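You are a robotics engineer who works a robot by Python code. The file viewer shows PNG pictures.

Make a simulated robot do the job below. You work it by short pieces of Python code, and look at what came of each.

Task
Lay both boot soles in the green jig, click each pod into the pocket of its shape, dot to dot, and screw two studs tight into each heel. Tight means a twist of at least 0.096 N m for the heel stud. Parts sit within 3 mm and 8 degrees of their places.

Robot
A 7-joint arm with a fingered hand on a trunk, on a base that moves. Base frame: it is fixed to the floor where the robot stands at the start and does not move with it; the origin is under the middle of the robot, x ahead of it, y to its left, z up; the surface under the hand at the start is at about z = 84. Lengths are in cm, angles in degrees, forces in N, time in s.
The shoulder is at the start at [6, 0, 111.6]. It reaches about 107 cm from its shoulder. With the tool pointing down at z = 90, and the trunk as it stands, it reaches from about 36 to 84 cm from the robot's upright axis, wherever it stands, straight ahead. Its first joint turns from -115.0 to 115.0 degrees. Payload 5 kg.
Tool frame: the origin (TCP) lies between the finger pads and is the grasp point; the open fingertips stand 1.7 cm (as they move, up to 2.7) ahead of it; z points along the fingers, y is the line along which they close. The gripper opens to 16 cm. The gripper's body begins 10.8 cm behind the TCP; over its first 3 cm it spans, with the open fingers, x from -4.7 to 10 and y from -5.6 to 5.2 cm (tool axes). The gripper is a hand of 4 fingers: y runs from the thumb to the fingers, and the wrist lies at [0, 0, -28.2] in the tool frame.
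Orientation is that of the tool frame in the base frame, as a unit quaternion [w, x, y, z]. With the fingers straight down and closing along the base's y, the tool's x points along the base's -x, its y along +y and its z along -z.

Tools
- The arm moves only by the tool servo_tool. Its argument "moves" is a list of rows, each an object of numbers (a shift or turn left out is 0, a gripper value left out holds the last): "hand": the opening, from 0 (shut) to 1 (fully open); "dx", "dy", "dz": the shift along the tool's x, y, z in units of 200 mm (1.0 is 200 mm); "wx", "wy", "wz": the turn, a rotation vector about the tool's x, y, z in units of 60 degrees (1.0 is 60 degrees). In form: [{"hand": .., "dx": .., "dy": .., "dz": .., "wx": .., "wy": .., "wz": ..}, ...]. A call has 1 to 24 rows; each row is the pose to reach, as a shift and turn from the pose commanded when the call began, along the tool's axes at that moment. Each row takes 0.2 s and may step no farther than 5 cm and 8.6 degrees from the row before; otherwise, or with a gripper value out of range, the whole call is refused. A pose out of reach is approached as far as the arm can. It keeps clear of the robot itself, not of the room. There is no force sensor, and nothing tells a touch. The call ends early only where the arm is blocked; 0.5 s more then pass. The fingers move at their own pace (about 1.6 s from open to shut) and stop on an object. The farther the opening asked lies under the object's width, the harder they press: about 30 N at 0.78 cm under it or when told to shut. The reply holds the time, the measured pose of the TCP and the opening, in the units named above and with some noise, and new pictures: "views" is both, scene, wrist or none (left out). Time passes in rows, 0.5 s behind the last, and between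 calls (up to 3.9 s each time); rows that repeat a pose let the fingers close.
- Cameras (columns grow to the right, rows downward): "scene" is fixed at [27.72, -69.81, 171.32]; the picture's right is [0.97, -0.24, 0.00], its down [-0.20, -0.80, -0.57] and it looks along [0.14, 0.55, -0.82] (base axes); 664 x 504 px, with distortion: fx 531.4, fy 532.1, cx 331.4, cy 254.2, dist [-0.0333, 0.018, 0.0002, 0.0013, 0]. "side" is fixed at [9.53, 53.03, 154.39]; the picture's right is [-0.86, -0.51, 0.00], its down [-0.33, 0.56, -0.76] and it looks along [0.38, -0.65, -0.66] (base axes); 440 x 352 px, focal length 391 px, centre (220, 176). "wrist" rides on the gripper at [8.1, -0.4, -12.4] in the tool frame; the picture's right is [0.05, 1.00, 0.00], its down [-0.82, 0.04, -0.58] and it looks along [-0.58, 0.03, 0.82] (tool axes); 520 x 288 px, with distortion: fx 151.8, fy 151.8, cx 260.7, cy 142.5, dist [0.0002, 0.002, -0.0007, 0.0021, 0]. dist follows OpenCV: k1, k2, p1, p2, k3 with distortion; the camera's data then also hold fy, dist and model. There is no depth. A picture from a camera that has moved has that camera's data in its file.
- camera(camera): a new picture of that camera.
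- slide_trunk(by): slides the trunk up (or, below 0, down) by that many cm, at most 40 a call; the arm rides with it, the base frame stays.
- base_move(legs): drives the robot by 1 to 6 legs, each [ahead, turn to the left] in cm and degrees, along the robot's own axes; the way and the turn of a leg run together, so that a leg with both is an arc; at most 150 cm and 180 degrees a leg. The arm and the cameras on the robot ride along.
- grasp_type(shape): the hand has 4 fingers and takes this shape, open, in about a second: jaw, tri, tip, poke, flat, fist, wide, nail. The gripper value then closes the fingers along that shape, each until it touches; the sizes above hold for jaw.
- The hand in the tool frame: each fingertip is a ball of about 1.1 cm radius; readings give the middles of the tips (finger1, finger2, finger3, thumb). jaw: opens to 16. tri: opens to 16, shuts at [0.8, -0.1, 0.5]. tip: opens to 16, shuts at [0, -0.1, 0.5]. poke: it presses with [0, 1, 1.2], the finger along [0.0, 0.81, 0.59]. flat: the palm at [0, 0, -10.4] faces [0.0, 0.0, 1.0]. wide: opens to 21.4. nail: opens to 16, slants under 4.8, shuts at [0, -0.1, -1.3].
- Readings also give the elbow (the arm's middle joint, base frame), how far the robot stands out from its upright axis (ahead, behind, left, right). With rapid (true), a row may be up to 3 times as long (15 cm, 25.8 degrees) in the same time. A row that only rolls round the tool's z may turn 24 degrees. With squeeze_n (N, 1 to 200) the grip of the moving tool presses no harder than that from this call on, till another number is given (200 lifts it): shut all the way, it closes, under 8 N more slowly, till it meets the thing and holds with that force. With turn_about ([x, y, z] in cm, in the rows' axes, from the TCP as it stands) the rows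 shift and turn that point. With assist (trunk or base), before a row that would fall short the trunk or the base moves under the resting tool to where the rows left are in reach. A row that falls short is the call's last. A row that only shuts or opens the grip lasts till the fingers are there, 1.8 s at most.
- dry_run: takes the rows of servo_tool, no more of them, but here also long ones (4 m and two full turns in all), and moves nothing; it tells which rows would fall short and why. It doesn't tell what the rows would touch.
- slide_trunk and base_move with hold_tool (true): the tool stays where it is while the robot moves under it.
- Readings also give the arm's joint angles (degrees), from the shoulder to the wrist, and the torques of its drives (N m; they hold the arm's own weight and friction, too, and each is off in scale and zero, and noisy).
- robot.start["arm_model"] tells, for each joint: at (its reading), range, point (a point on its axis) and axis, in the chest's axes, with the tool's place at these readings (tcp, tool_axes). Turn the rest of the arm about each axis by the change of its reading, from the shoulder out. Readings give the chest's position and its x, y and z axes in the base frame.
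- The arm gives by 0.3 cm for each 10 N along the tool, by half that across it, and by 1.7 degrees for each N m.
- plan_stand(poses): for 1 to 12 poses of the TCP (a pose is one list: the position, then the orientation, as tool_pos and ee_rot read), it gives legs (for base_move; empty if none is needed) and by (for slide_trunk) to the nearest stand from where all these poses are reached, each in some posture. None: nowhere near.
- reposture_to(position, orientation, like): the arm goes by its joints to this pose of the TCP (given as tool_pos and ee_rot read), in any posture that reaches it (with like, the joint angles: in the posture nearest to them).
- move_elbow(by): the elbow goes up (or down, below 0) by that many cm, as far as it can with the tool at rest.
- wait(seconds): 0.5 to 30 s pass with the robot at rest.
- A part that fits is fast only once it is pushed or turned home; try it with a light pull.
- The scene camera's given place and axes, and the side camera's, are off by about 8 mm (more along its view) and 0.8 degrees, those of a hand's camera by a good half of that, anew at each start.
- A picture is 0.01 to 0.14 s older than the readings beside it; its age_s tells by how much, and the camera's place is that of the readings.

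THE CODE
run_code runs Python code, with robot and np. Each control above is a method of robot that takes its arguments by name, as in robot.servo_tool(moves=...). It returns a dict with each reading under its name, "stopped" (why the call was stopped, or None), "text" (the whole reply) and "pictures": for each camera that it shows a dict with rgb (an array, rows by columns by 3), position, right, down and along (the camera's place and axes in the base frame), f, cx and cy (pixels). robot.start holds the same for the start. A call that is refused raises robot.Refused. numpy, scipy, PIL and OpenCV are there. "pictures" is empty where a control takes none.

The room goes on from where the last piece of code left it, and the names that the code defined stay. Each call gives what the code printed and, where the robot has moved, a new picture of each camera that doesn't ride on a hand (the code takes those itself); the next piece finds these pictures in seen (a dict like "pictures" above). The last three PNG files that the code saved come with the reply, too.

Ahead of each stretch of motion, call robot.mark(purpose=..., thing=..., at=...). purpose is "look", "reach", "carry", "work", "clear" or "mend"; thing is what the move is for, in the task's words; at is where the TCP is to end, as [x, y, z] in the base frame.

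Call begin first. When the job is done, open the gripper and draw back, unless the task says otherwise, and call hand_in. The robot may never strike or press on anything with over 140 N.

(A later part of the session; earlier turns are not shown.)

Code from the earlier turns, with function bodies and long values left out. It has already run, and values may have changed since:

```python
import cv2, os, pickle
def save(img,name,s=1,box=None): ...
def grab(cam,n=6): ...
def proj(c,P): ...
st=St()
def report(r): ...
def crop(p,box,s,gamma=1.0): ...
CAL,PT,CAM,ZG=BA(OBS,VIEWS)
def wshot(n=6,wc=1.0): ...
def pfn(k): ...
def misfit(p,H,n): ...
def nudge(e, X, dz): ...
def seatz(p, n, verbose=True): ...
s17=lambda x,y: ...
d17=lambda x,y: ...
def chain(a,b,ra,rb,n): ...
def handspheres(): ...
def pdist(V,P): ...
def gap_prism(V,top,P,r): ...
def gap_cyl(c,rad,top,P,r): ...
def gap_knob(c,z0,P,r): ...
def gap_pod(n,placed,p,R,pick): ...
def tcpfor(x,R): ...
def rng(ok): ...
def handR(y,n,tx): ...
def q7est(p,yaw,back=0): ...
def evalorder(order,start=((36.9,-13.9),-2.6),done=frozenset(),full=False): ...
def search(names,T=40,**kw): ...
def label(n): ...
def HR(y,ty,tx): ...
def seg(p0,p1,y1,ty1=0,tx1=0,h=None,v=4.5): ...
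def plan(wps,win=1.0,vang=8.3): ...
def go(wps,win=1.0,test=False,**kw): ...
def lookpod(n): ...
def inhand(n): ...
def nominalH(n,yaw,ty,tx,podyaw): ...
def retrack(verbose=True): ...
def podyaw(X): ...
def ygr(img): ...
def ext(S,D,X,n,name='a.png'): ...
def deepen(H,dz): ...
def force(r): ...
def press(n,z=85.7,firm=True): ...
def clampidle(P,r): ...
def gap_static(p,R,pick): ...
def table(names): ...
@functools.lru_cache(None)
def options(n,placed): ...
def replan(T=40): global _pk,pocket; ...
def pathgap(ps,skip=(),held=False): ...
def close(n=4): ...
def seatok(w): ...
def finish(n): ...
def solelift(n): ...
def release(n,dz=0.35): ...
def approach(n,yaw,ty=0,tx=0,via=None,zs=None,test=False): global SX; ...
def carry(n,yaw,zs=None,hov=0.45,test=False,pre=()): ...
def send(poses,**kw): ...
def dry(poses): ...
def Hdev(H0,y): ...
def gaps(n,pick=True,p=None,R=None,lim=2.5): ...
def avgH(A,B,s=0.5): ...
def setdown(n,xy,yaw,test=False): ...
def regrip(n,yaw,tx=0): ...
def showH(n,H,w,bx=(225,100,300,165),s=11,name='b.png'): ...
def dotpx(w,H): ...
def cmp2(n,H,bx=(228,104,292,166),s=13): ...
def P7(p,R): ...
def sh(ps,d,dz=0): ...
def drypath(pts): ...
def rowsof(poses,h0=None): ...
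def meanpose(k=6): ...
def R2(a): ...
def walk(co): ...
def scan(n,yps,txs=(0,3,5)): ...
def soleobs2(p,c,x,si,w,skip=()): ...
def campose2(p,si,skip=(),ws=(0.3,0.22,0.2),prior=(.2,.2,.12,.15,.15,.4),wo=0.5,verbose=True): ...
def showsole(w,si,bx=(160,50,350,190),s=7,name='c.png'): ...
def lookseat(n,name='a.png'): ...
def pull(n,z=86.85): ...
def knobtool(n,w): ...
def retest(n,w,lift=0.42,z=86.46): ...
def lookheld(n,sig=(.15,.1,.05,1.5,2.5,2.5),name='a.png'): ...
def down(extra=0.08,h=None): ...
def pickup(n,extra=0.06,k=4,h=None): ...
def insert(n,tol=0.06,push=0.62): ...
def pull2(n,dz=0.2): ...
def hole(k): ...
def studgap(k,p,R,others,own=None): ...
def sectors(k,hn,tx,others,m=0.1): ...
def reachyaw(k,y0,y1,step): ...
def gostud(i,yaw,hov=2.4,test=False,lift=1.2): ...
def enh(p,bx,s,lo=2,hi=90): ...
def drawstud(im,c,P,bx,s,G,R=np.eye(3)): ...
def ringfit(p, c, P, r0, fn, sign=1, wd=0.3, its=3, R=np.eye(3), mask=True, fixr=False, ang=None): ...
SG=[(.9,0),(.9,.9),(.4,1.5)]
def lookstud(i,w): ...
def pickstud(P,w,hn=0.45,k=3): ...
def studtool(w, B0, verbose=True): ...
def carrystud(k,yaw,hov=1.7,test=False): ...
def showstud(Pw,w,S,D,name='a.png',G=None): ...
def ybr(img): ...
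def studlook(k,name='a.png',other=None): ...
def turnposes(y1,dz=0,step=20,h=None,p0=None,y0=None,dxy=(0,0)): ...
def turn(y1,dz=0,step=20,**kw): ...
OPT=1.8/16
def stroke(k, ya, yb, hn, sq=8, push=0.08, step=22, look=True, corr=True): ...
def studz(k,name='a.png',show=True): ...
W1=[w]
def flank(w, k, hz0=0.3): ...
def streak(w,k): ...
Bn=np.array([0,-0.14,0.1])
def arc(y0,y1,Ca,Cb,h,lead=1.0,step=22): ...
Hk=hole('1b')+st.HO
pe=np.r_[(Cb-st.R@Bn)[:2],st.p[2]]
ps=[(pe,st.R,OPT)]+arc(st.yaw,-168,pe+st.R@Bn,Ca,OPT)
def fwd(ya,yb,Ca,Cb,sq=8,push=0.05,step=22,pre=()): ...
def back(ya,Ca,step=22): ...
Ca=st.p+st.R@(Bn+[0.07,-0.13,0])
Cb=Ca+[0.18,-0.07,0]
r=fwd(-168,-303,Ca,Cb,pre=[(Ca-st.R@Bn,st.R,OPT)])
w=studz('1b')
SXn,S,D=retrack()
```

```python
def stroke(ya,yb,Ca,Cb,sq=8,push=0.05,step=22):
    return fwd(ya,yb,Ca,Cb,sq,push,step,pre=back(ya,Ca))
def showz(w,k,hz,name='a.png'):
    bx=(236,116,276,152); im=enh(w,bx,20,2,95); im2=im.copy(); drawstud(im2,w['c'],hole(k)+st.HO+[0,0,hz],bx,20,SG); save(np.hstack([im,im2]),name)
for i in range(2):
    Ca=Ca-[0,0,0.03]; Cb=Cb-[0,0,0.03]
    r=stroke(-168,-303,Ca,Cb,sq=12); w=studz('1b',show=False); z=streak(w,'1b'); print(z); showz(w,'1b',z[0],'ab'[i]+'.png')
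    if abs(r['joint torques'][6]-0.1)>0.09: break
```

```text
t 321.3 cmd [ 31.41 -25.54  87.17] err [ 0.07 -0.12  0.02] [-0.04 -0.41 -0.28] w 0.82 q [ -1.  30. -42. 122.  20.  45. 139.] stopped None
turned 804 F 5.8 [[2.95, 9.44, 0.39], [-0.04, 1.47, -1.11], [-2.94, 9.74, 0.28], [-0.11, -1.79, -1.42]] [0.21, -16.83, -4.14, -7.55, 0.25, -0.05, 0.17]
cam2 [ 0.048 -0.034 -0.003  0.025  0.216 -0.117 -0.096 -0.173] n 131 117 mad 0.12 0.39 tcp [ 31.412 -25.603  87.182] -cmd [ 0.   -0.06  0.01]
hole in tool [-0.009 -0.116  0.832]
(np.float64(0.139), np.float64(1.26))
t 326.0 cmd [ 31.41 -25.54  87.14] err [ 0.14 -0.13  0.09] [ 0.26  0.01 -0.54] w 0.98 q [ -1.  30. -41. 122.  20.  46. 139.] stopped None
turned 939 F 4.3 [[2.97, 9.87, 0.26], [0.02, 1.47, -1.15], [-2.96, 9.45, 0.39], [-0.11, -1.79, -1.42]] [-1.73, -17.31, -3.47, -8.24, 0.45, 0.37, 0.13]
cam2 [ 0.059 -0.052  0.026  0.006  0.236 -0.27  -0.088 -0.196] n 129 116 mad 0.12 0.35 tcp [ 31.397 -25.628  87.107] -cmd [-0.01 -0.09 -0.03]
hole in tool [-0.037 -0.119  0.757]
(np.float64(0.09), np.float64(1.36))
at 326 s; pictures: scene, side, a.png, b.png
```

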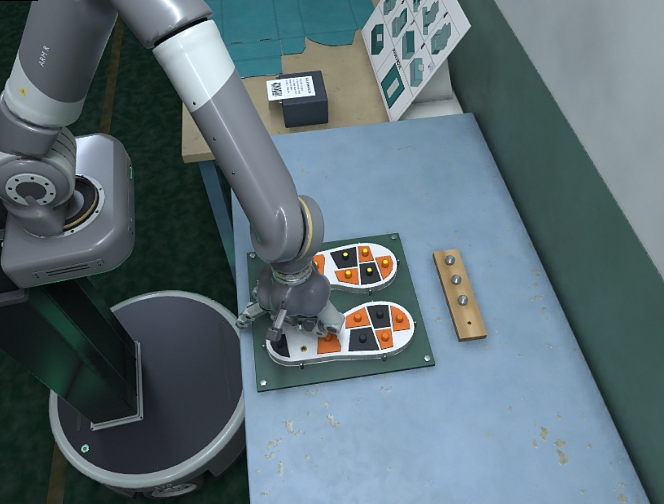

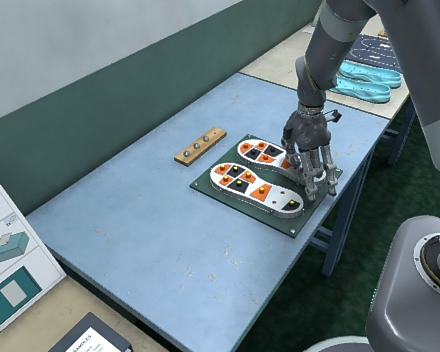

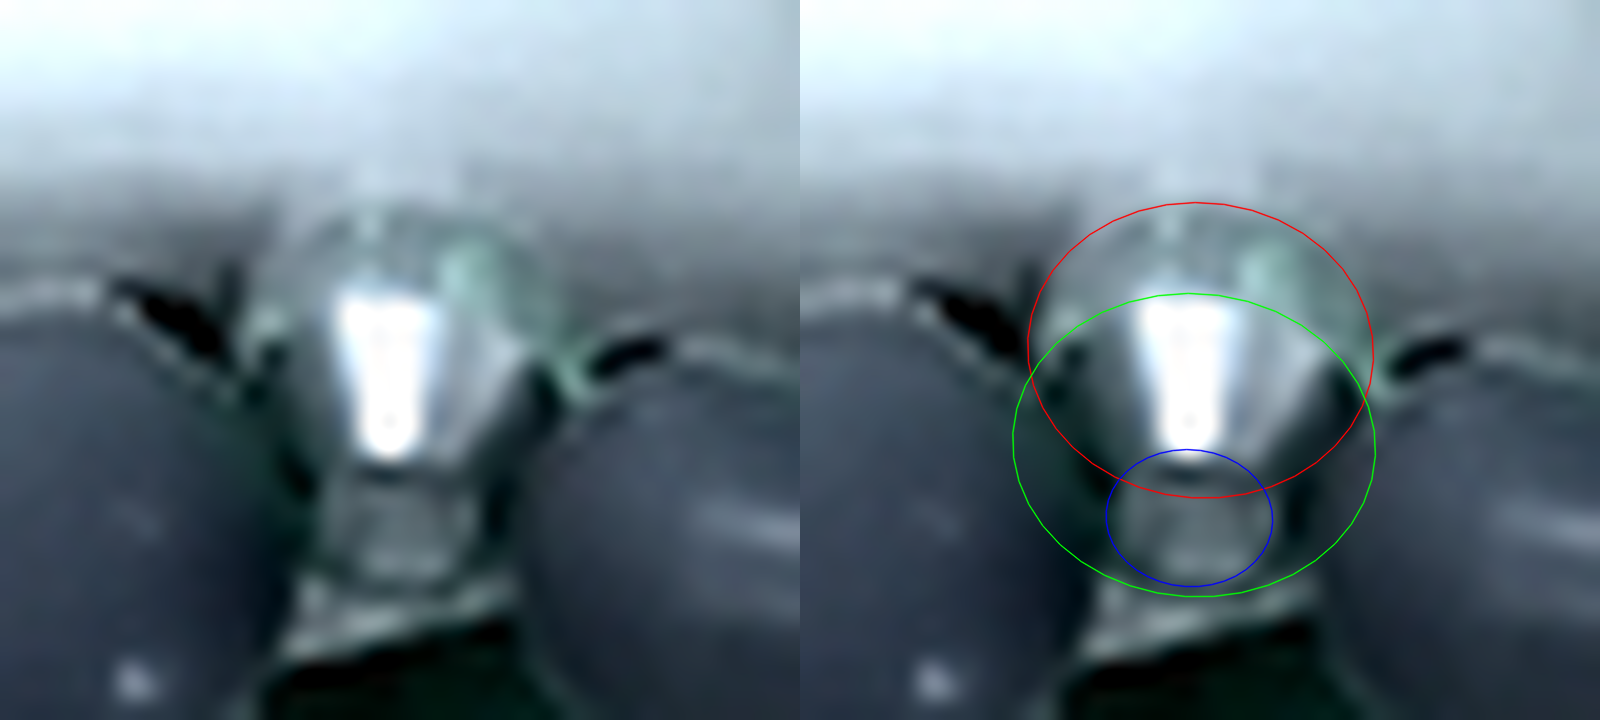

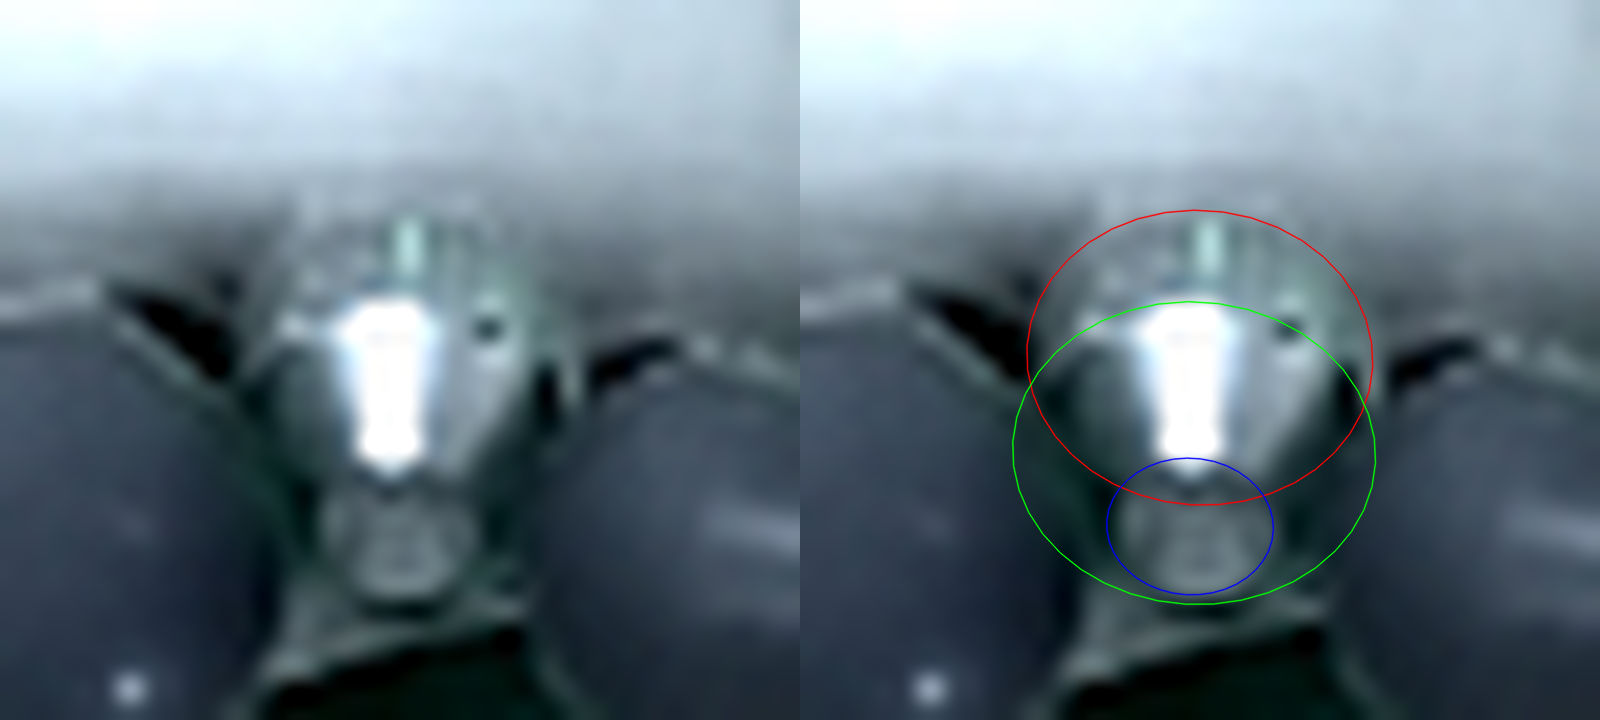

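```python
Cb=Cb+[0,-0.04,0]
for i in range(2):
    r=stroke(-168,-303,Ca,Cb,sq=12,push=0.04); w=studz('1b',show=False); z=streak(w,'1b'); print(z); showz(w,'1b',z[0],'ab'[i]+'.png')
    if abs(r['joint torques'][6]-0.11)>0.09: break
```

```text
t 330.8 cmd [ 31.41 -25.58  87.15] err [ 0.15 -0.06  0.11] [ 0.11 -0.2  -0.28] w 0.83 q [ -1.  30. -41. 122.  20.  46. 139.] stopped None
turned 1074 F 3.7 [[3.03, 9.49, 0.49], [0.03, 1.53, -1.13], [-2.96, 9.45, 0.39], [-0.11, -1.79, -1.42]] [-0.01, -17.81, -4.41, -7.73, 0.09, 0.18, 0.08]
cam2 [-0.046 -0.009 -0.04   0.147  0.641 -0.755 -0.1   -0.16 ] n 133 118 mad 0.13 0.33 tcp [ 31.385 -25.595  87.113] -cmd [-0.02 -0.01 -0.04]
hole in tool [-0.017 -0.145  0.763]
(np.float64(0.056), np.float64(1.28))
t 335.7 cmd [ 31.41 -25.58  87.15] err [ 0.15  0.03 -0.09] [ 0.11 -0.2  -0.44] w 0.91 q [ -0.  30. -41. 122.  20.  45. 140.] stopped None
turned 1209 F 1.9 [[3.06, 9.5, 0.34], [0.03, 1.53, -1.13], [-3.04, 9.84, 0.39], [-0.11, -1.79, -1.42]] [0.12, -18.56, -5.09, -7.92, -0.01, -0.08, 0.08]
cam2 [-0.059 -0.012  0.041  0.03   0.304 -0.242 -0.073 -0.159] n 130 118 mad 0.14 0.42 tcp [ 31.472 -25.561  87.045] -cmd [ 0.06  0.02 -0.11]
hole in tool [ 0.059 -0.091  0.695]
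(np.float64(0.016), np.float64(1.34))
at 336 s; pictures: scene, side, a.png, b.png
```

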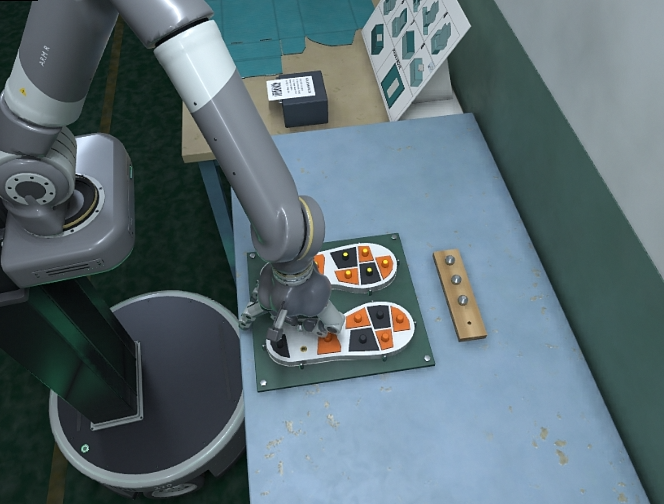

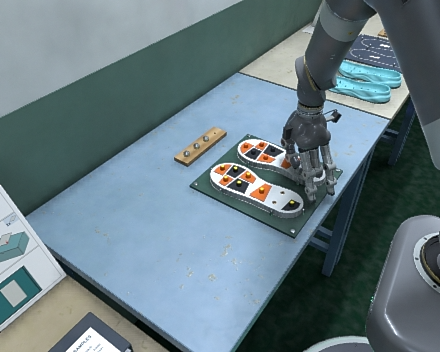

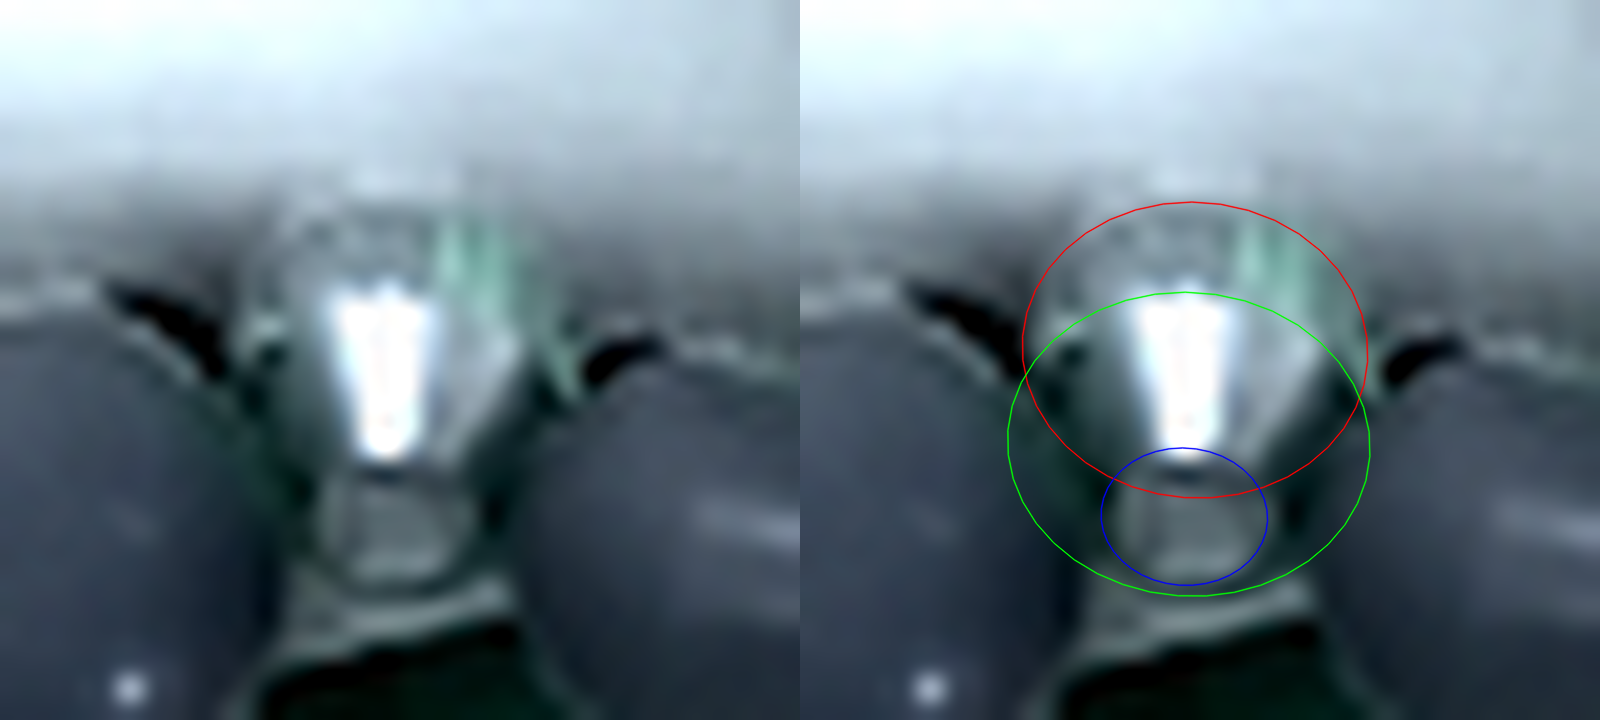

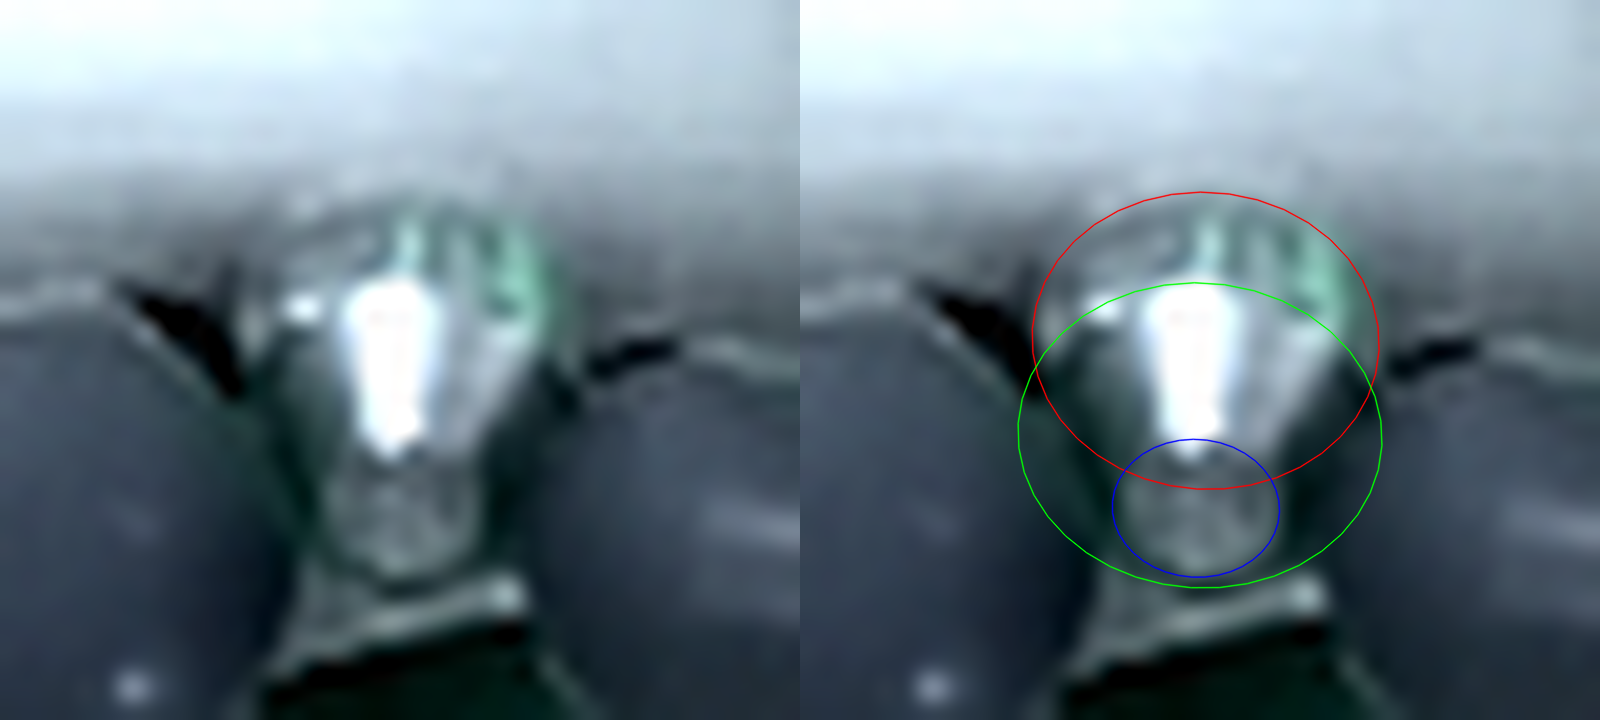

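```python
def soleyaw(w,si):
    # the sole's turn against the other sole and the arm, from the wrist picture
    Rm=w['tR']@w['cR'].T; return round(float(np.degrees(np.arctan2(Rm[1,0],Rm[0,0]))),2)
print('hand vs sole yaw error before',soleyaw(w,1),[soleyaw(w_,1) for w_ in W1])
r=stroke(-168,-303,Ca,Cb,sq=12,push=0.04); w=studz('1b',show=False); z=streak(w,'1b'); print(z,soleyaw(w,1)); showz(w,'1b',z[0]); SXn,S,D=retrack()
```

```text
hand vs sole yaw error before -0.02 [-0.62, -0.25, -0.75, -0.24]
t 340.5 cmd [ 31.41 -25.58  87.15] err [ 0.11  0.07 -0.04] [ 0.26  0.01 -0.54] w 0.74 q [ -0.  30. -41. 122.  20.  46. 139.] stopped None
turned 1344 F 4.0 [[3.06, 9.5, 0.34], [0.03, 1.42, -1.2], [-3.03, 9.53, 0.43], [0.0, -1.83, -1.27]] [0.22, -17.55, -4.79, -7.79, -0.13, 0.06, 0.09]
cam2 [-0.093 -0.047  0.02   0.111  0.781 -1.268 -0.093 -0.136] n 134 118 mad 0.15 0.42 tcp [ 31.424 -25.538  87.065] -cmd [ 0.02  0.04 -0.09]
hole in tool [ 0.055 -0.143  0.715]
(np.float64(-0.01), np.float64(1.32)) 1.1
sole 0 [ 39.647 -14.771  -4.684] moved [-0.02  0.   -0.02] vs jig [-0.13  0.01  0.2 ] n 319 0.14
sole 1 [ 38.657 -28.521  -5.486] moved [ 0.03 -0.09 -0.77] vs jig [ 0.14 -0.01 -0.7 ] n 312 0.15
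at 340 s; pictures: scene, side, a.png
```

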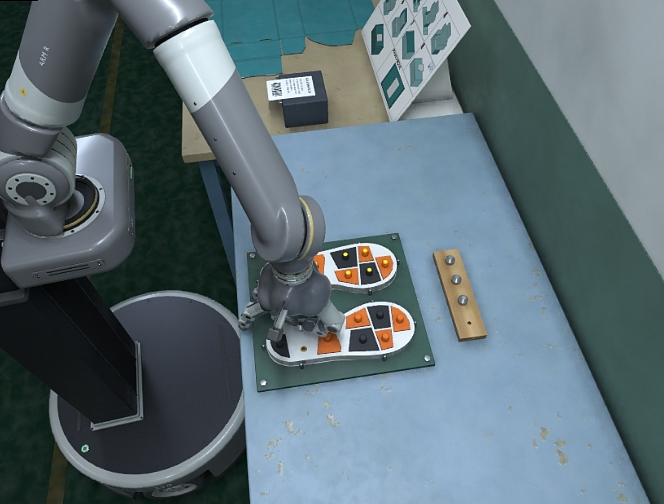

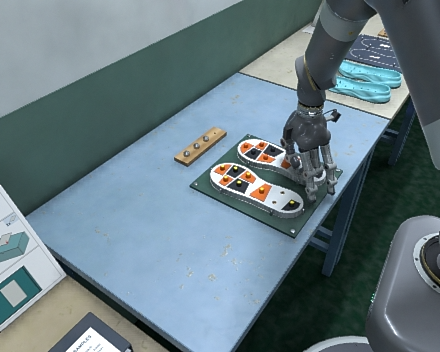

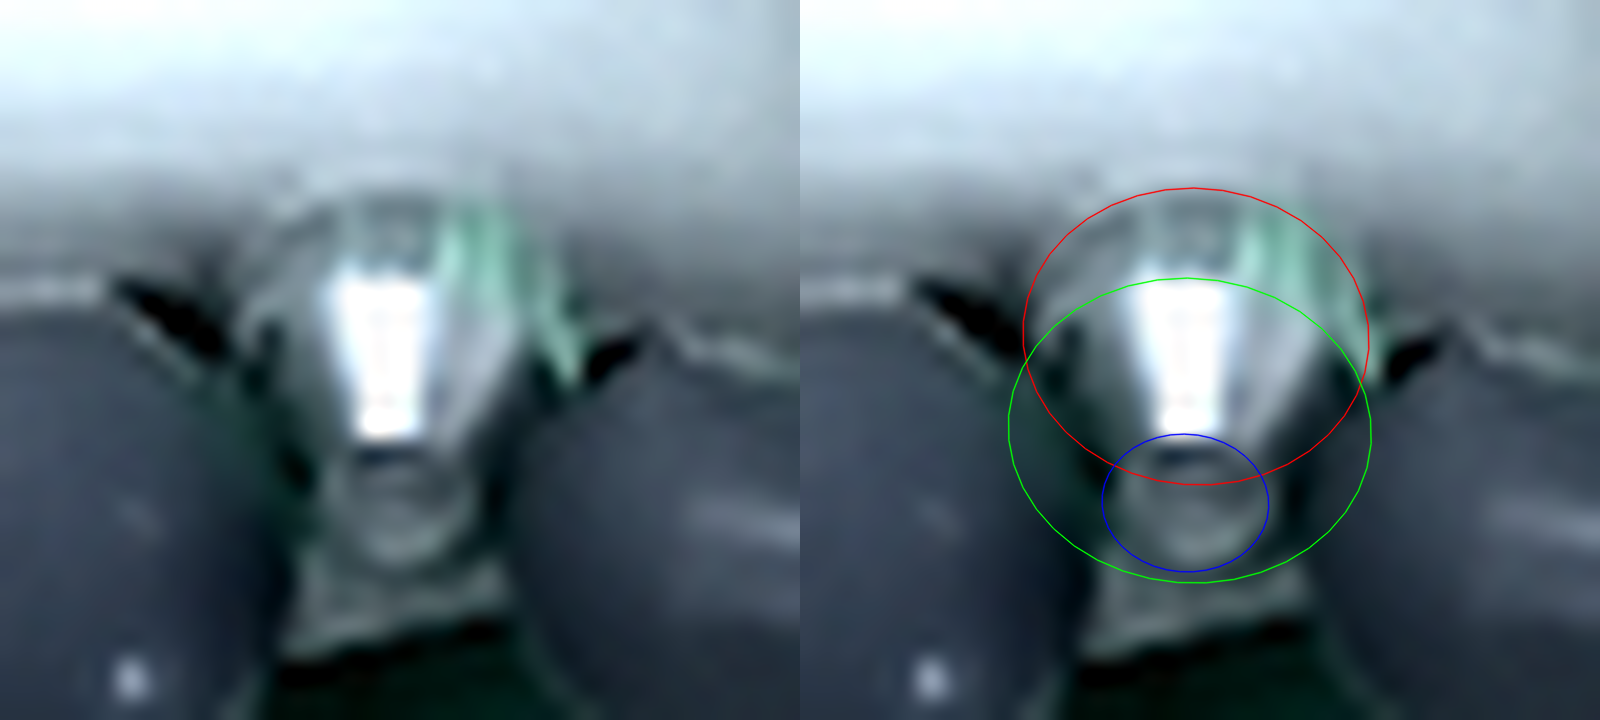

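```python
r=stroke(-168,-303,Ca,Cb,sq=12,push=0.04); w=studz('1b',show=False); z=streak(w,'1b'); print(z,soleyaw(w,1)); showz(w,'1b',z[0]); SXn,S,D=retrack()
```

```text
t 345.4 cmd [ 31.41 -25.58  87.15] err [ 0.1  -0.12  0.06] [ 0.01 -0.26 -0.28] w 0.86 q [ -0.  30. -41. 122.  20.  45. 139.] stopped None
turned 1479 F 1.5 [[2.94, 9.79, 0.27], [-0.01, 1.51, -1.1], [-3.02, 9.55, 0.36], [0.02, -1.81, -1.42]] [0.14, -18.23, -4.21, -8.99, 0.23, -0.08, 0.19]
cam2 [-0.116 -0.14  -0.044  0.113  0.381 -0.475 -0.122 -0.161] n 132 118 mad 0.13 0.34 tcp [ 31.39  -25.597  87.09 ] -cmd [-0.02 -0.01 -0.06]
hole in tool [-0.016 -0.139  0.741]
(np.float64(-0.043), np.float64(1.3)) 0.45
sole 0 [ 39.653 -14.776  -4.638] moved [-0.02 -0.    0.02] vs jig [-0.12  0.    0.24] n 312 0.14
sole 1 [ 38.638 -28.501  -5.65 ] moved [ 0.01 -0.07 -0.93] vs jig [ 0.12  0.01 -0.86] n 308 0.15
at 345 s; pictures: scene, side, a.png
```

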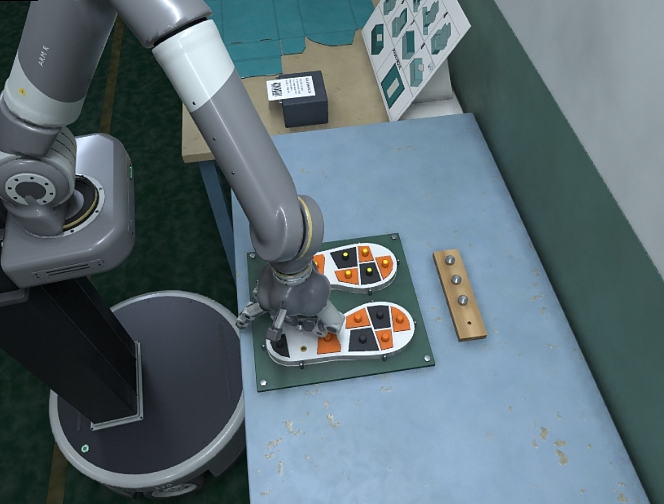

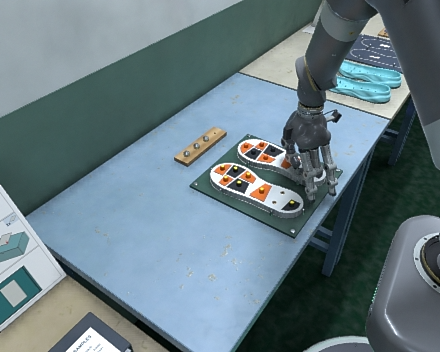

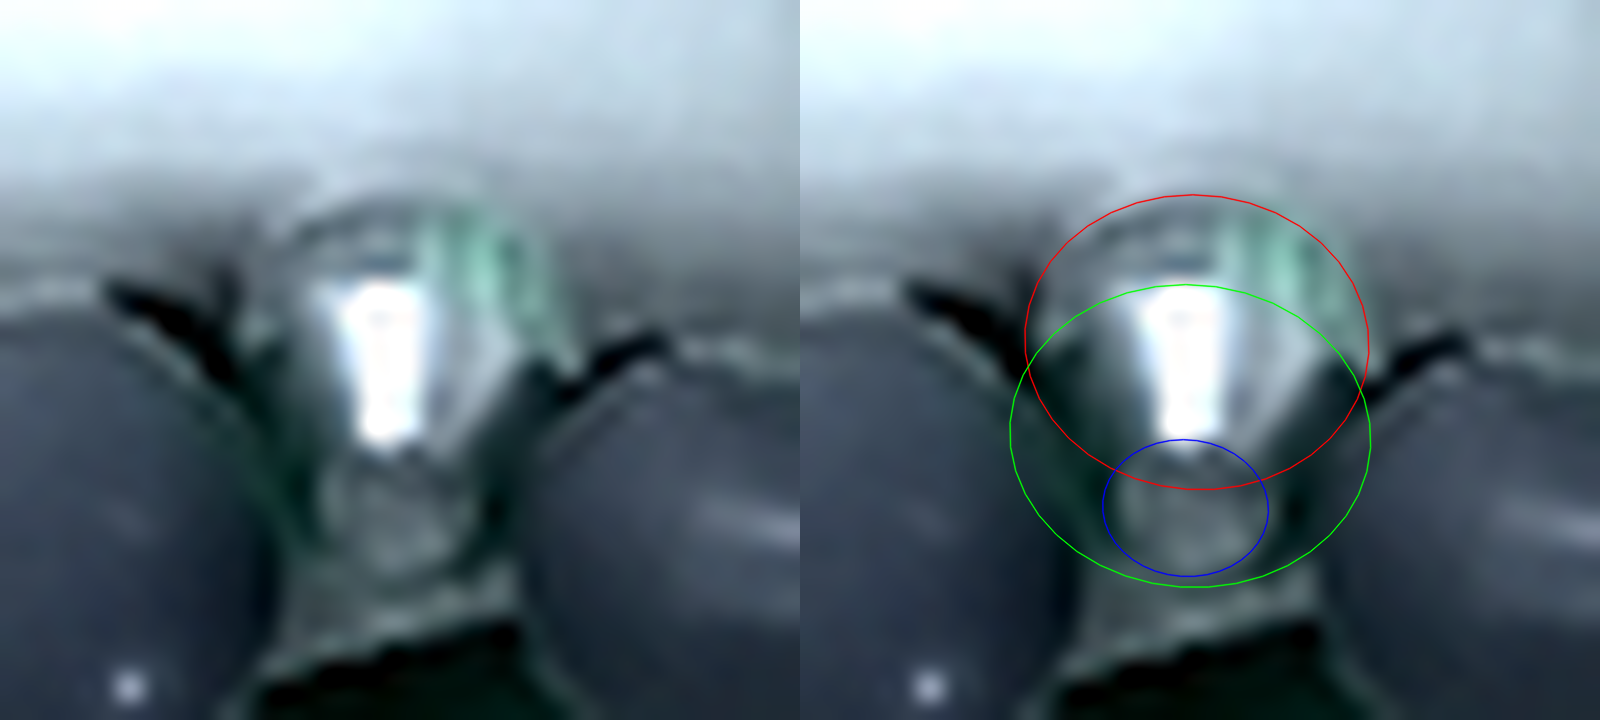

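```python
def tq7(n=5):
    v=[st.r['joint torques'][6]]+[robot.wait(seconds=0.5)['joint torques'][6] for i in range(n)]; print('q7 torque',v,'mean',round(np.mean(v),3)); return np.mean(v)
b=[r_['joint torques'][6] for p_,R_,r_ in st.log if r_['time']<292]; print('baseline',np.mean(b).round(3),np.std(b).round(3),len(b))
tq7(4)
```

```text
baseline 0.118 0.037 169
q7 torque [0.19, 0.15, 0.19, 0.18, 0.19] mean 0.18
at 347 s; pictures: scene, side
```

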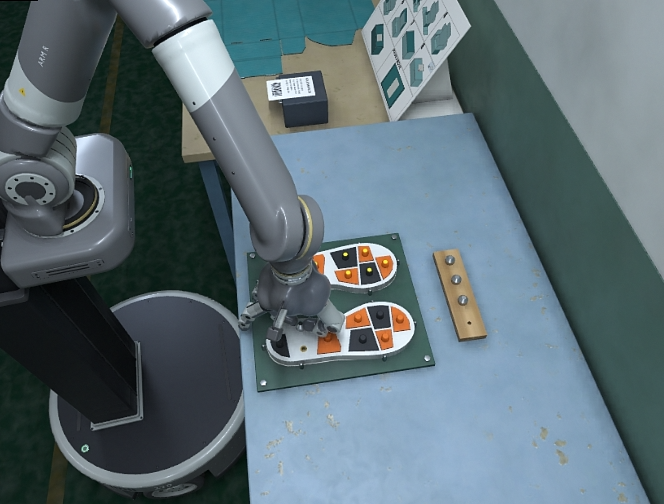

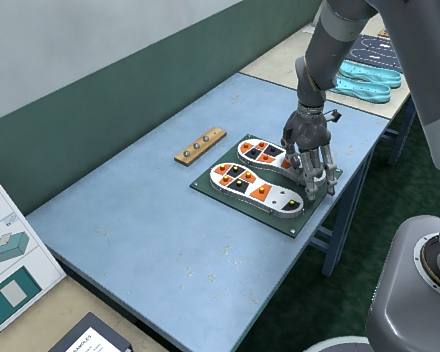

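```python
def Cat(y): return Ca+(Cb-Ca)*(y+168)/(-135)
r=stroke(-243,-303,Cat(-243)+[-0.0,0.03,0],Cb,sq=20,push=0.04,step=15); tq7(3); w=studz('1b',show=False); z=streak(w,'1b'); print(z,soleyaw(w,1)); showz(w,'1b',z[0]); SXn,S,D=retrack()
```

```text
t 351.3 cmd [ 31.41 -25.58  87.15] err [ 0.11 -0.13  0.05] [ 0.11 -0.2  -0.03] w 0.77 q [ -0.  30. -41. 122.  20.  45. 139.] stopped None
turned 1539 F 1.7 [[3.05, 9.8, 0.42], [-0.01, 1.51, -1.1], [-3.03, 9.39, 0.51], [0.02, -1.81, -1.42]] [-0.33, -18.64, -5.02, -8.04, 0.21, -0.1, 0.22]
q7 torque [0.22, 0.13, 0.17, 0.16] mean 0.17
cam2 [ 0.041 -0.027  0.082  0.064  0.459 -0.582 -0.093 -0.164] n 133 120 mad 0.15 0.36 tcp [ 31.38  -25.6    87.073] -cmd [-0.03 -0.02 -0.08]
hole in tool [-0.022 -0.146  0.723]
(np.float64(-0.037), np.float64(1.32)) 0.83
sole 0 [ 39.653 -14.776  -4.639] moved [-0.02 -0.    0.02] vs jig [-0.12  0.    0.24] n 311 0.14
sole 1 [ 38.667 -28.503  -5.668] moved [ 0.04 -0.07 -0.95] vs jig [ 0.15  0.01 -0.88] n 313 0.14
at 353 s; pictures: scene, side, a.png
```

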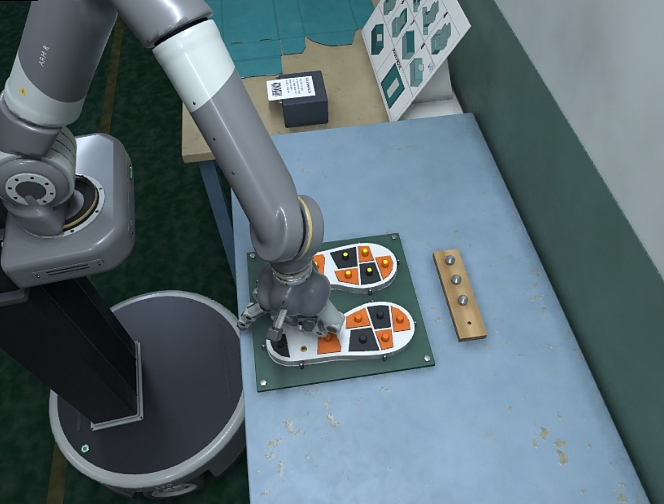

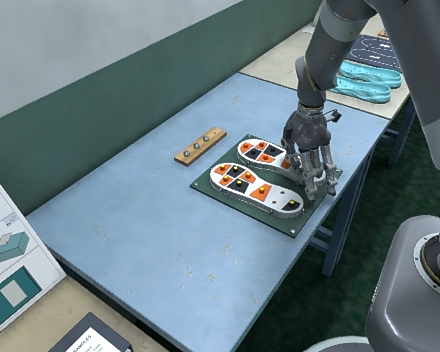

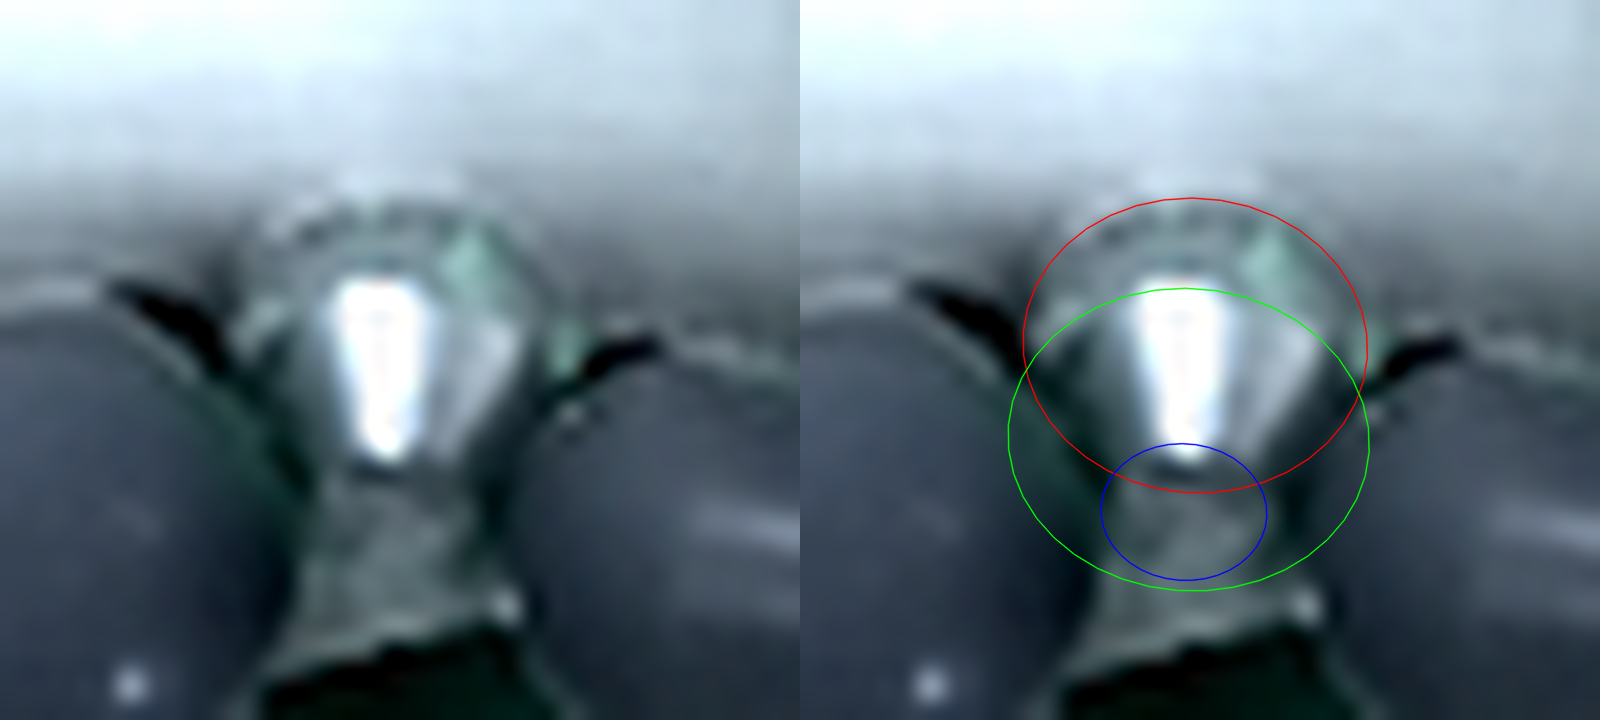

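```python
wa=w; wb=wshot(12); wb['hm']=wa['hm']
def zoom(p,bx=(242,122,270,146),s=26,lo=20,hi=200):
    a=p['img'][bx[1]:bx[3],bx[0]:bx[2]].astype(np.float32); return cv2.resize(np.clip((a-lo)/(hi-lo),0,1)*255,None,fx=s,fy=s,interpolation=cv2.INTER_CUBIC).clip(0,255).astype(np.uint8)
save(np.hstack([zoom(wa,hi=140),zoom(wb,hi=140)]),'a.png')
S=grab('scene',12); u=proj(CAM['S'],hole('1b')+[0,0,.6]).round().astype(int); save(crop(S,(u[0]-22,u[1]-18,u[0]+22,u[1]+18),24,.8),'b.png')
```

```text
at 353 s; pictures: a.png, b.png
```

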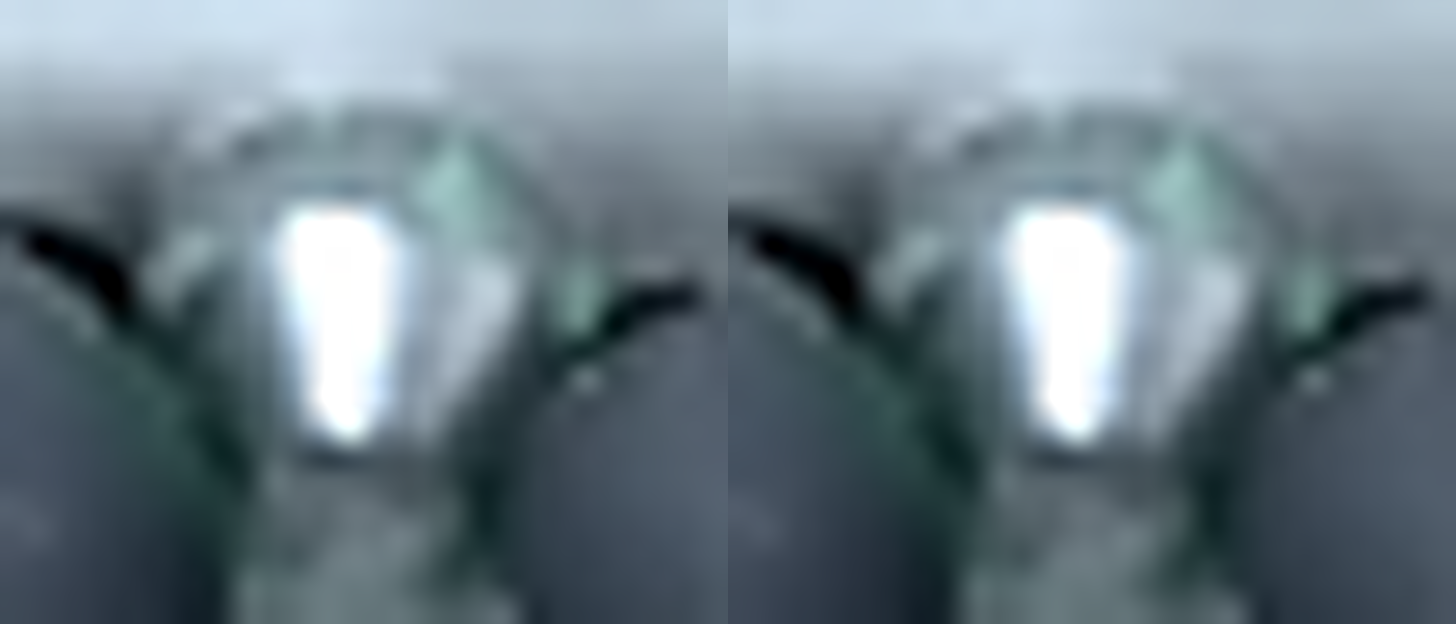

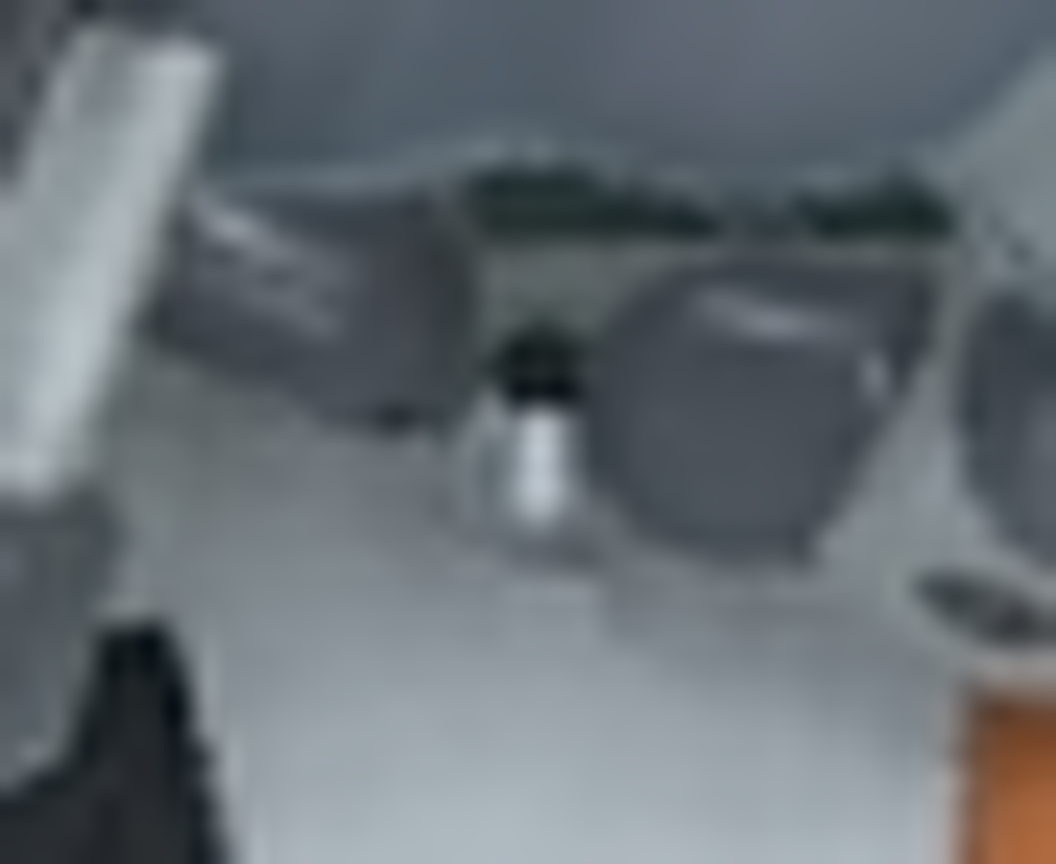

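```python
import inspect
print(st.r['text'][:2500]); print(st.yaw,st.p,Ca,Cb,Bn,OPT,st.tq0)
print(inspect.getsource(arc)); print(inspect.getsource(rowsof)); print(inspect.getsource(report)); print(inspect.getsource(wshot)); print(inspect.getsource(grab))
print(robot.start['arm_model'])
save(np.hstack([zoom(wb,hi=140),zoom(w,hi=140)]),'a.png')
print(type(st.log),len(st.log))
```

```text
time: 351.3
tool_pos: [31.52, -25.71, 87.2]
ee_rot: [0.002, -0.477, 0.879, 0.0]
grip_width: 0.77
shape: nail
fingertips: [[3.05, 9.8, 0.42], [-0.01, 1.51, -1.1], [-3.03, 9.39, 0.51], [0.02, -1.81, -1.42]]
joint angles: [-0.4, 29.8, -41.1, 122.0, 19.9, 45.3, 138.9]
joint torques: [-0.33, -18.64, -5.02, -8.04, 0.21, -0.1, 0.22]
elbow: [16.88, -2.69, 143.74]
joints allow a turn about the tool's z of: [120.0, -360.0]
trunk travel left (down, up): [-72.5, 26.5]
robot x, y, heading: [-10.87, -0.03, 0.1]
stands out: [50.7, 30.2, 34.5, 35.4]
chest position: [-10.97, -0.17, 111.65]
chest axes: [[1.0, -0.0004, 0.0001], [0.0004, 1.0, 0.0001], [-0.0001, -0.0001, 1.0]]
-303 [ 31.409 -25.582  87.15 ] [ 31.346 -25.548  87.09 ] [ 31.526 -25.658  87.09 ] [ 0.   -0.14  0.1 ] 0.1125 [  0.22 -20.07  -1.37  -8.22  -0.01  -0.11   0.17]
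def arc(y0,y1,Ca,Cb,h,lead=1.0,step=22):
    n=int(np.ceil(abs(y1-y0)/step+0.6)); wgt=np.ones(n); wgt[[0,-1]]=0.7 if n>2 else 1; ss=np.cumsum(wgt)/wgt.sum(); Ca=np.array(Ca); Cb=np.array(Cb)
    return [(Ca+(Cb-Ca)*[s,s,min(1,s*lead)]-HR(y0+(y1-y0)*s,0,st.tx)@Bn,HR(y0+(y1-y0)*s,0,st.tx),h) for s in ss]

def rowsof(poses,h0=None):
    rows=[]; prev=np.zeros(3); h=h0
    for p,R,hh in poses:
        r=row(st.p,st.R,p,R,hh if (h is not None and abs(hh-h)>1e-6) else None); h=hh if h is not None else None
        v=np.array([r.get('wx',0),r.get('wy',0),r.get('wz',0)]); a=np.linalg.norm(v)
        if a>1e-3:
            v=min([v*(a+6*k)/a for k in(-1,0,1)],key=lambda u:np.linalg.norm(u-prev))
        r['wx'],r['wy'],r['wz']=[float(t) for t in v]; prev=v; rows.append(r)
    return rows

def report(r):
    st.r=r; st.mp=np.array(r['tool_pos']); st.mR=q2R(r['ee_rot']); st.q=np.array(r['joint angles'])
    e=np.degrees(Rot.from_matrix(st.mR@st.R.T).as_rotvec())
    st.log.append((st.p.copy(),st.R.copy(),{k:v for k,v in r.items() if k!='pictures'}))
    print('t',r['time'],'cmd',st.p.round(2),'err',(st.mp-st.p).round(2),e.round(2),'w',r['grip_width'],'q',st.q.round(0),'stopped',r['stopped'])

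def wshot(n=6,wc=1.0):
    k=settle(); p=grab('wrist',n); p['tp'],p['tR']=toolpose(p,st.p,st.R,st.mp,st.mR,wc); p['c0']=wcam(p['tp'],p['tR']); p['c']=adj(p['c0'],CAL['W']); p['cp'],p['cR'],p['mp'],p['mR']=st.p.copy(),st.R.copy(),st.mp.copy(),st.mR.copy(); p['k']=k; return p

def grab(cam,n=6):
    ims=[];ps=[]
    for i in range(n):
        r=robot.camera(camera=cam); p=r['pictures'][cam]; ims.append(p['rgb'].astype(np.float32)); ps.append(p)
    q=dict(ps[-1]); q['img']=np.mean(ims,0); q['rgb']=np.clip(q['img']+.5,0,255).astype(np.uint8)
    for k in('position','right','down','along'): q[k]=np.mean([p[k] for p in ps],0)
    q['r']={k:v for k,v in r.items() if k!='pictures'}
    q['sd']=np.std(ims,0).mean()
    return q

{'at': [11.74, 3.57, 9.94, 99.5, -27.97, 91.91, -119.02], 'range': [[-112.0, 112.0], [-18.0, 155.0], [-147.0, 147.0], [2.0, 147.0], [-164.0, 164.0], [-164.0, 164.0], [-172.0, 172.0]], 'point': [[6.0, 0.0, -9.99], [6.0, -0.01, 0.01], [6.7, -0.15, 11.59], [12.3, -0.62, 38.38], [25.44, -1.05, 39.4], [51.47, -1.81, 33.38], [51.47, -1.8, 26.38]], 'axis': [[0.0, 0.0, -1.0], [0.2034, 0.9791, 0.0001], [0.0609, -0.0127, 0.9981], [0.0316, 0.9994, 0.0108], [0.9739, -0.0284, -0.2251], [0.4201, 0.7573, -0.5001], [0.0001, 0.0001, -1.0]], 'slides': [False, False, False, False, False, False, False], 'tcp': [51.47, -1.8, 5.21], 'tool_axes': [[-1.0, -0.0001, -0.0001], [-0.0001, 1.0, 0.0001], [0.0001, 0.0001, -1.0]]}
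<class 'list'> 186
at 353 s; pictures: a.png
```

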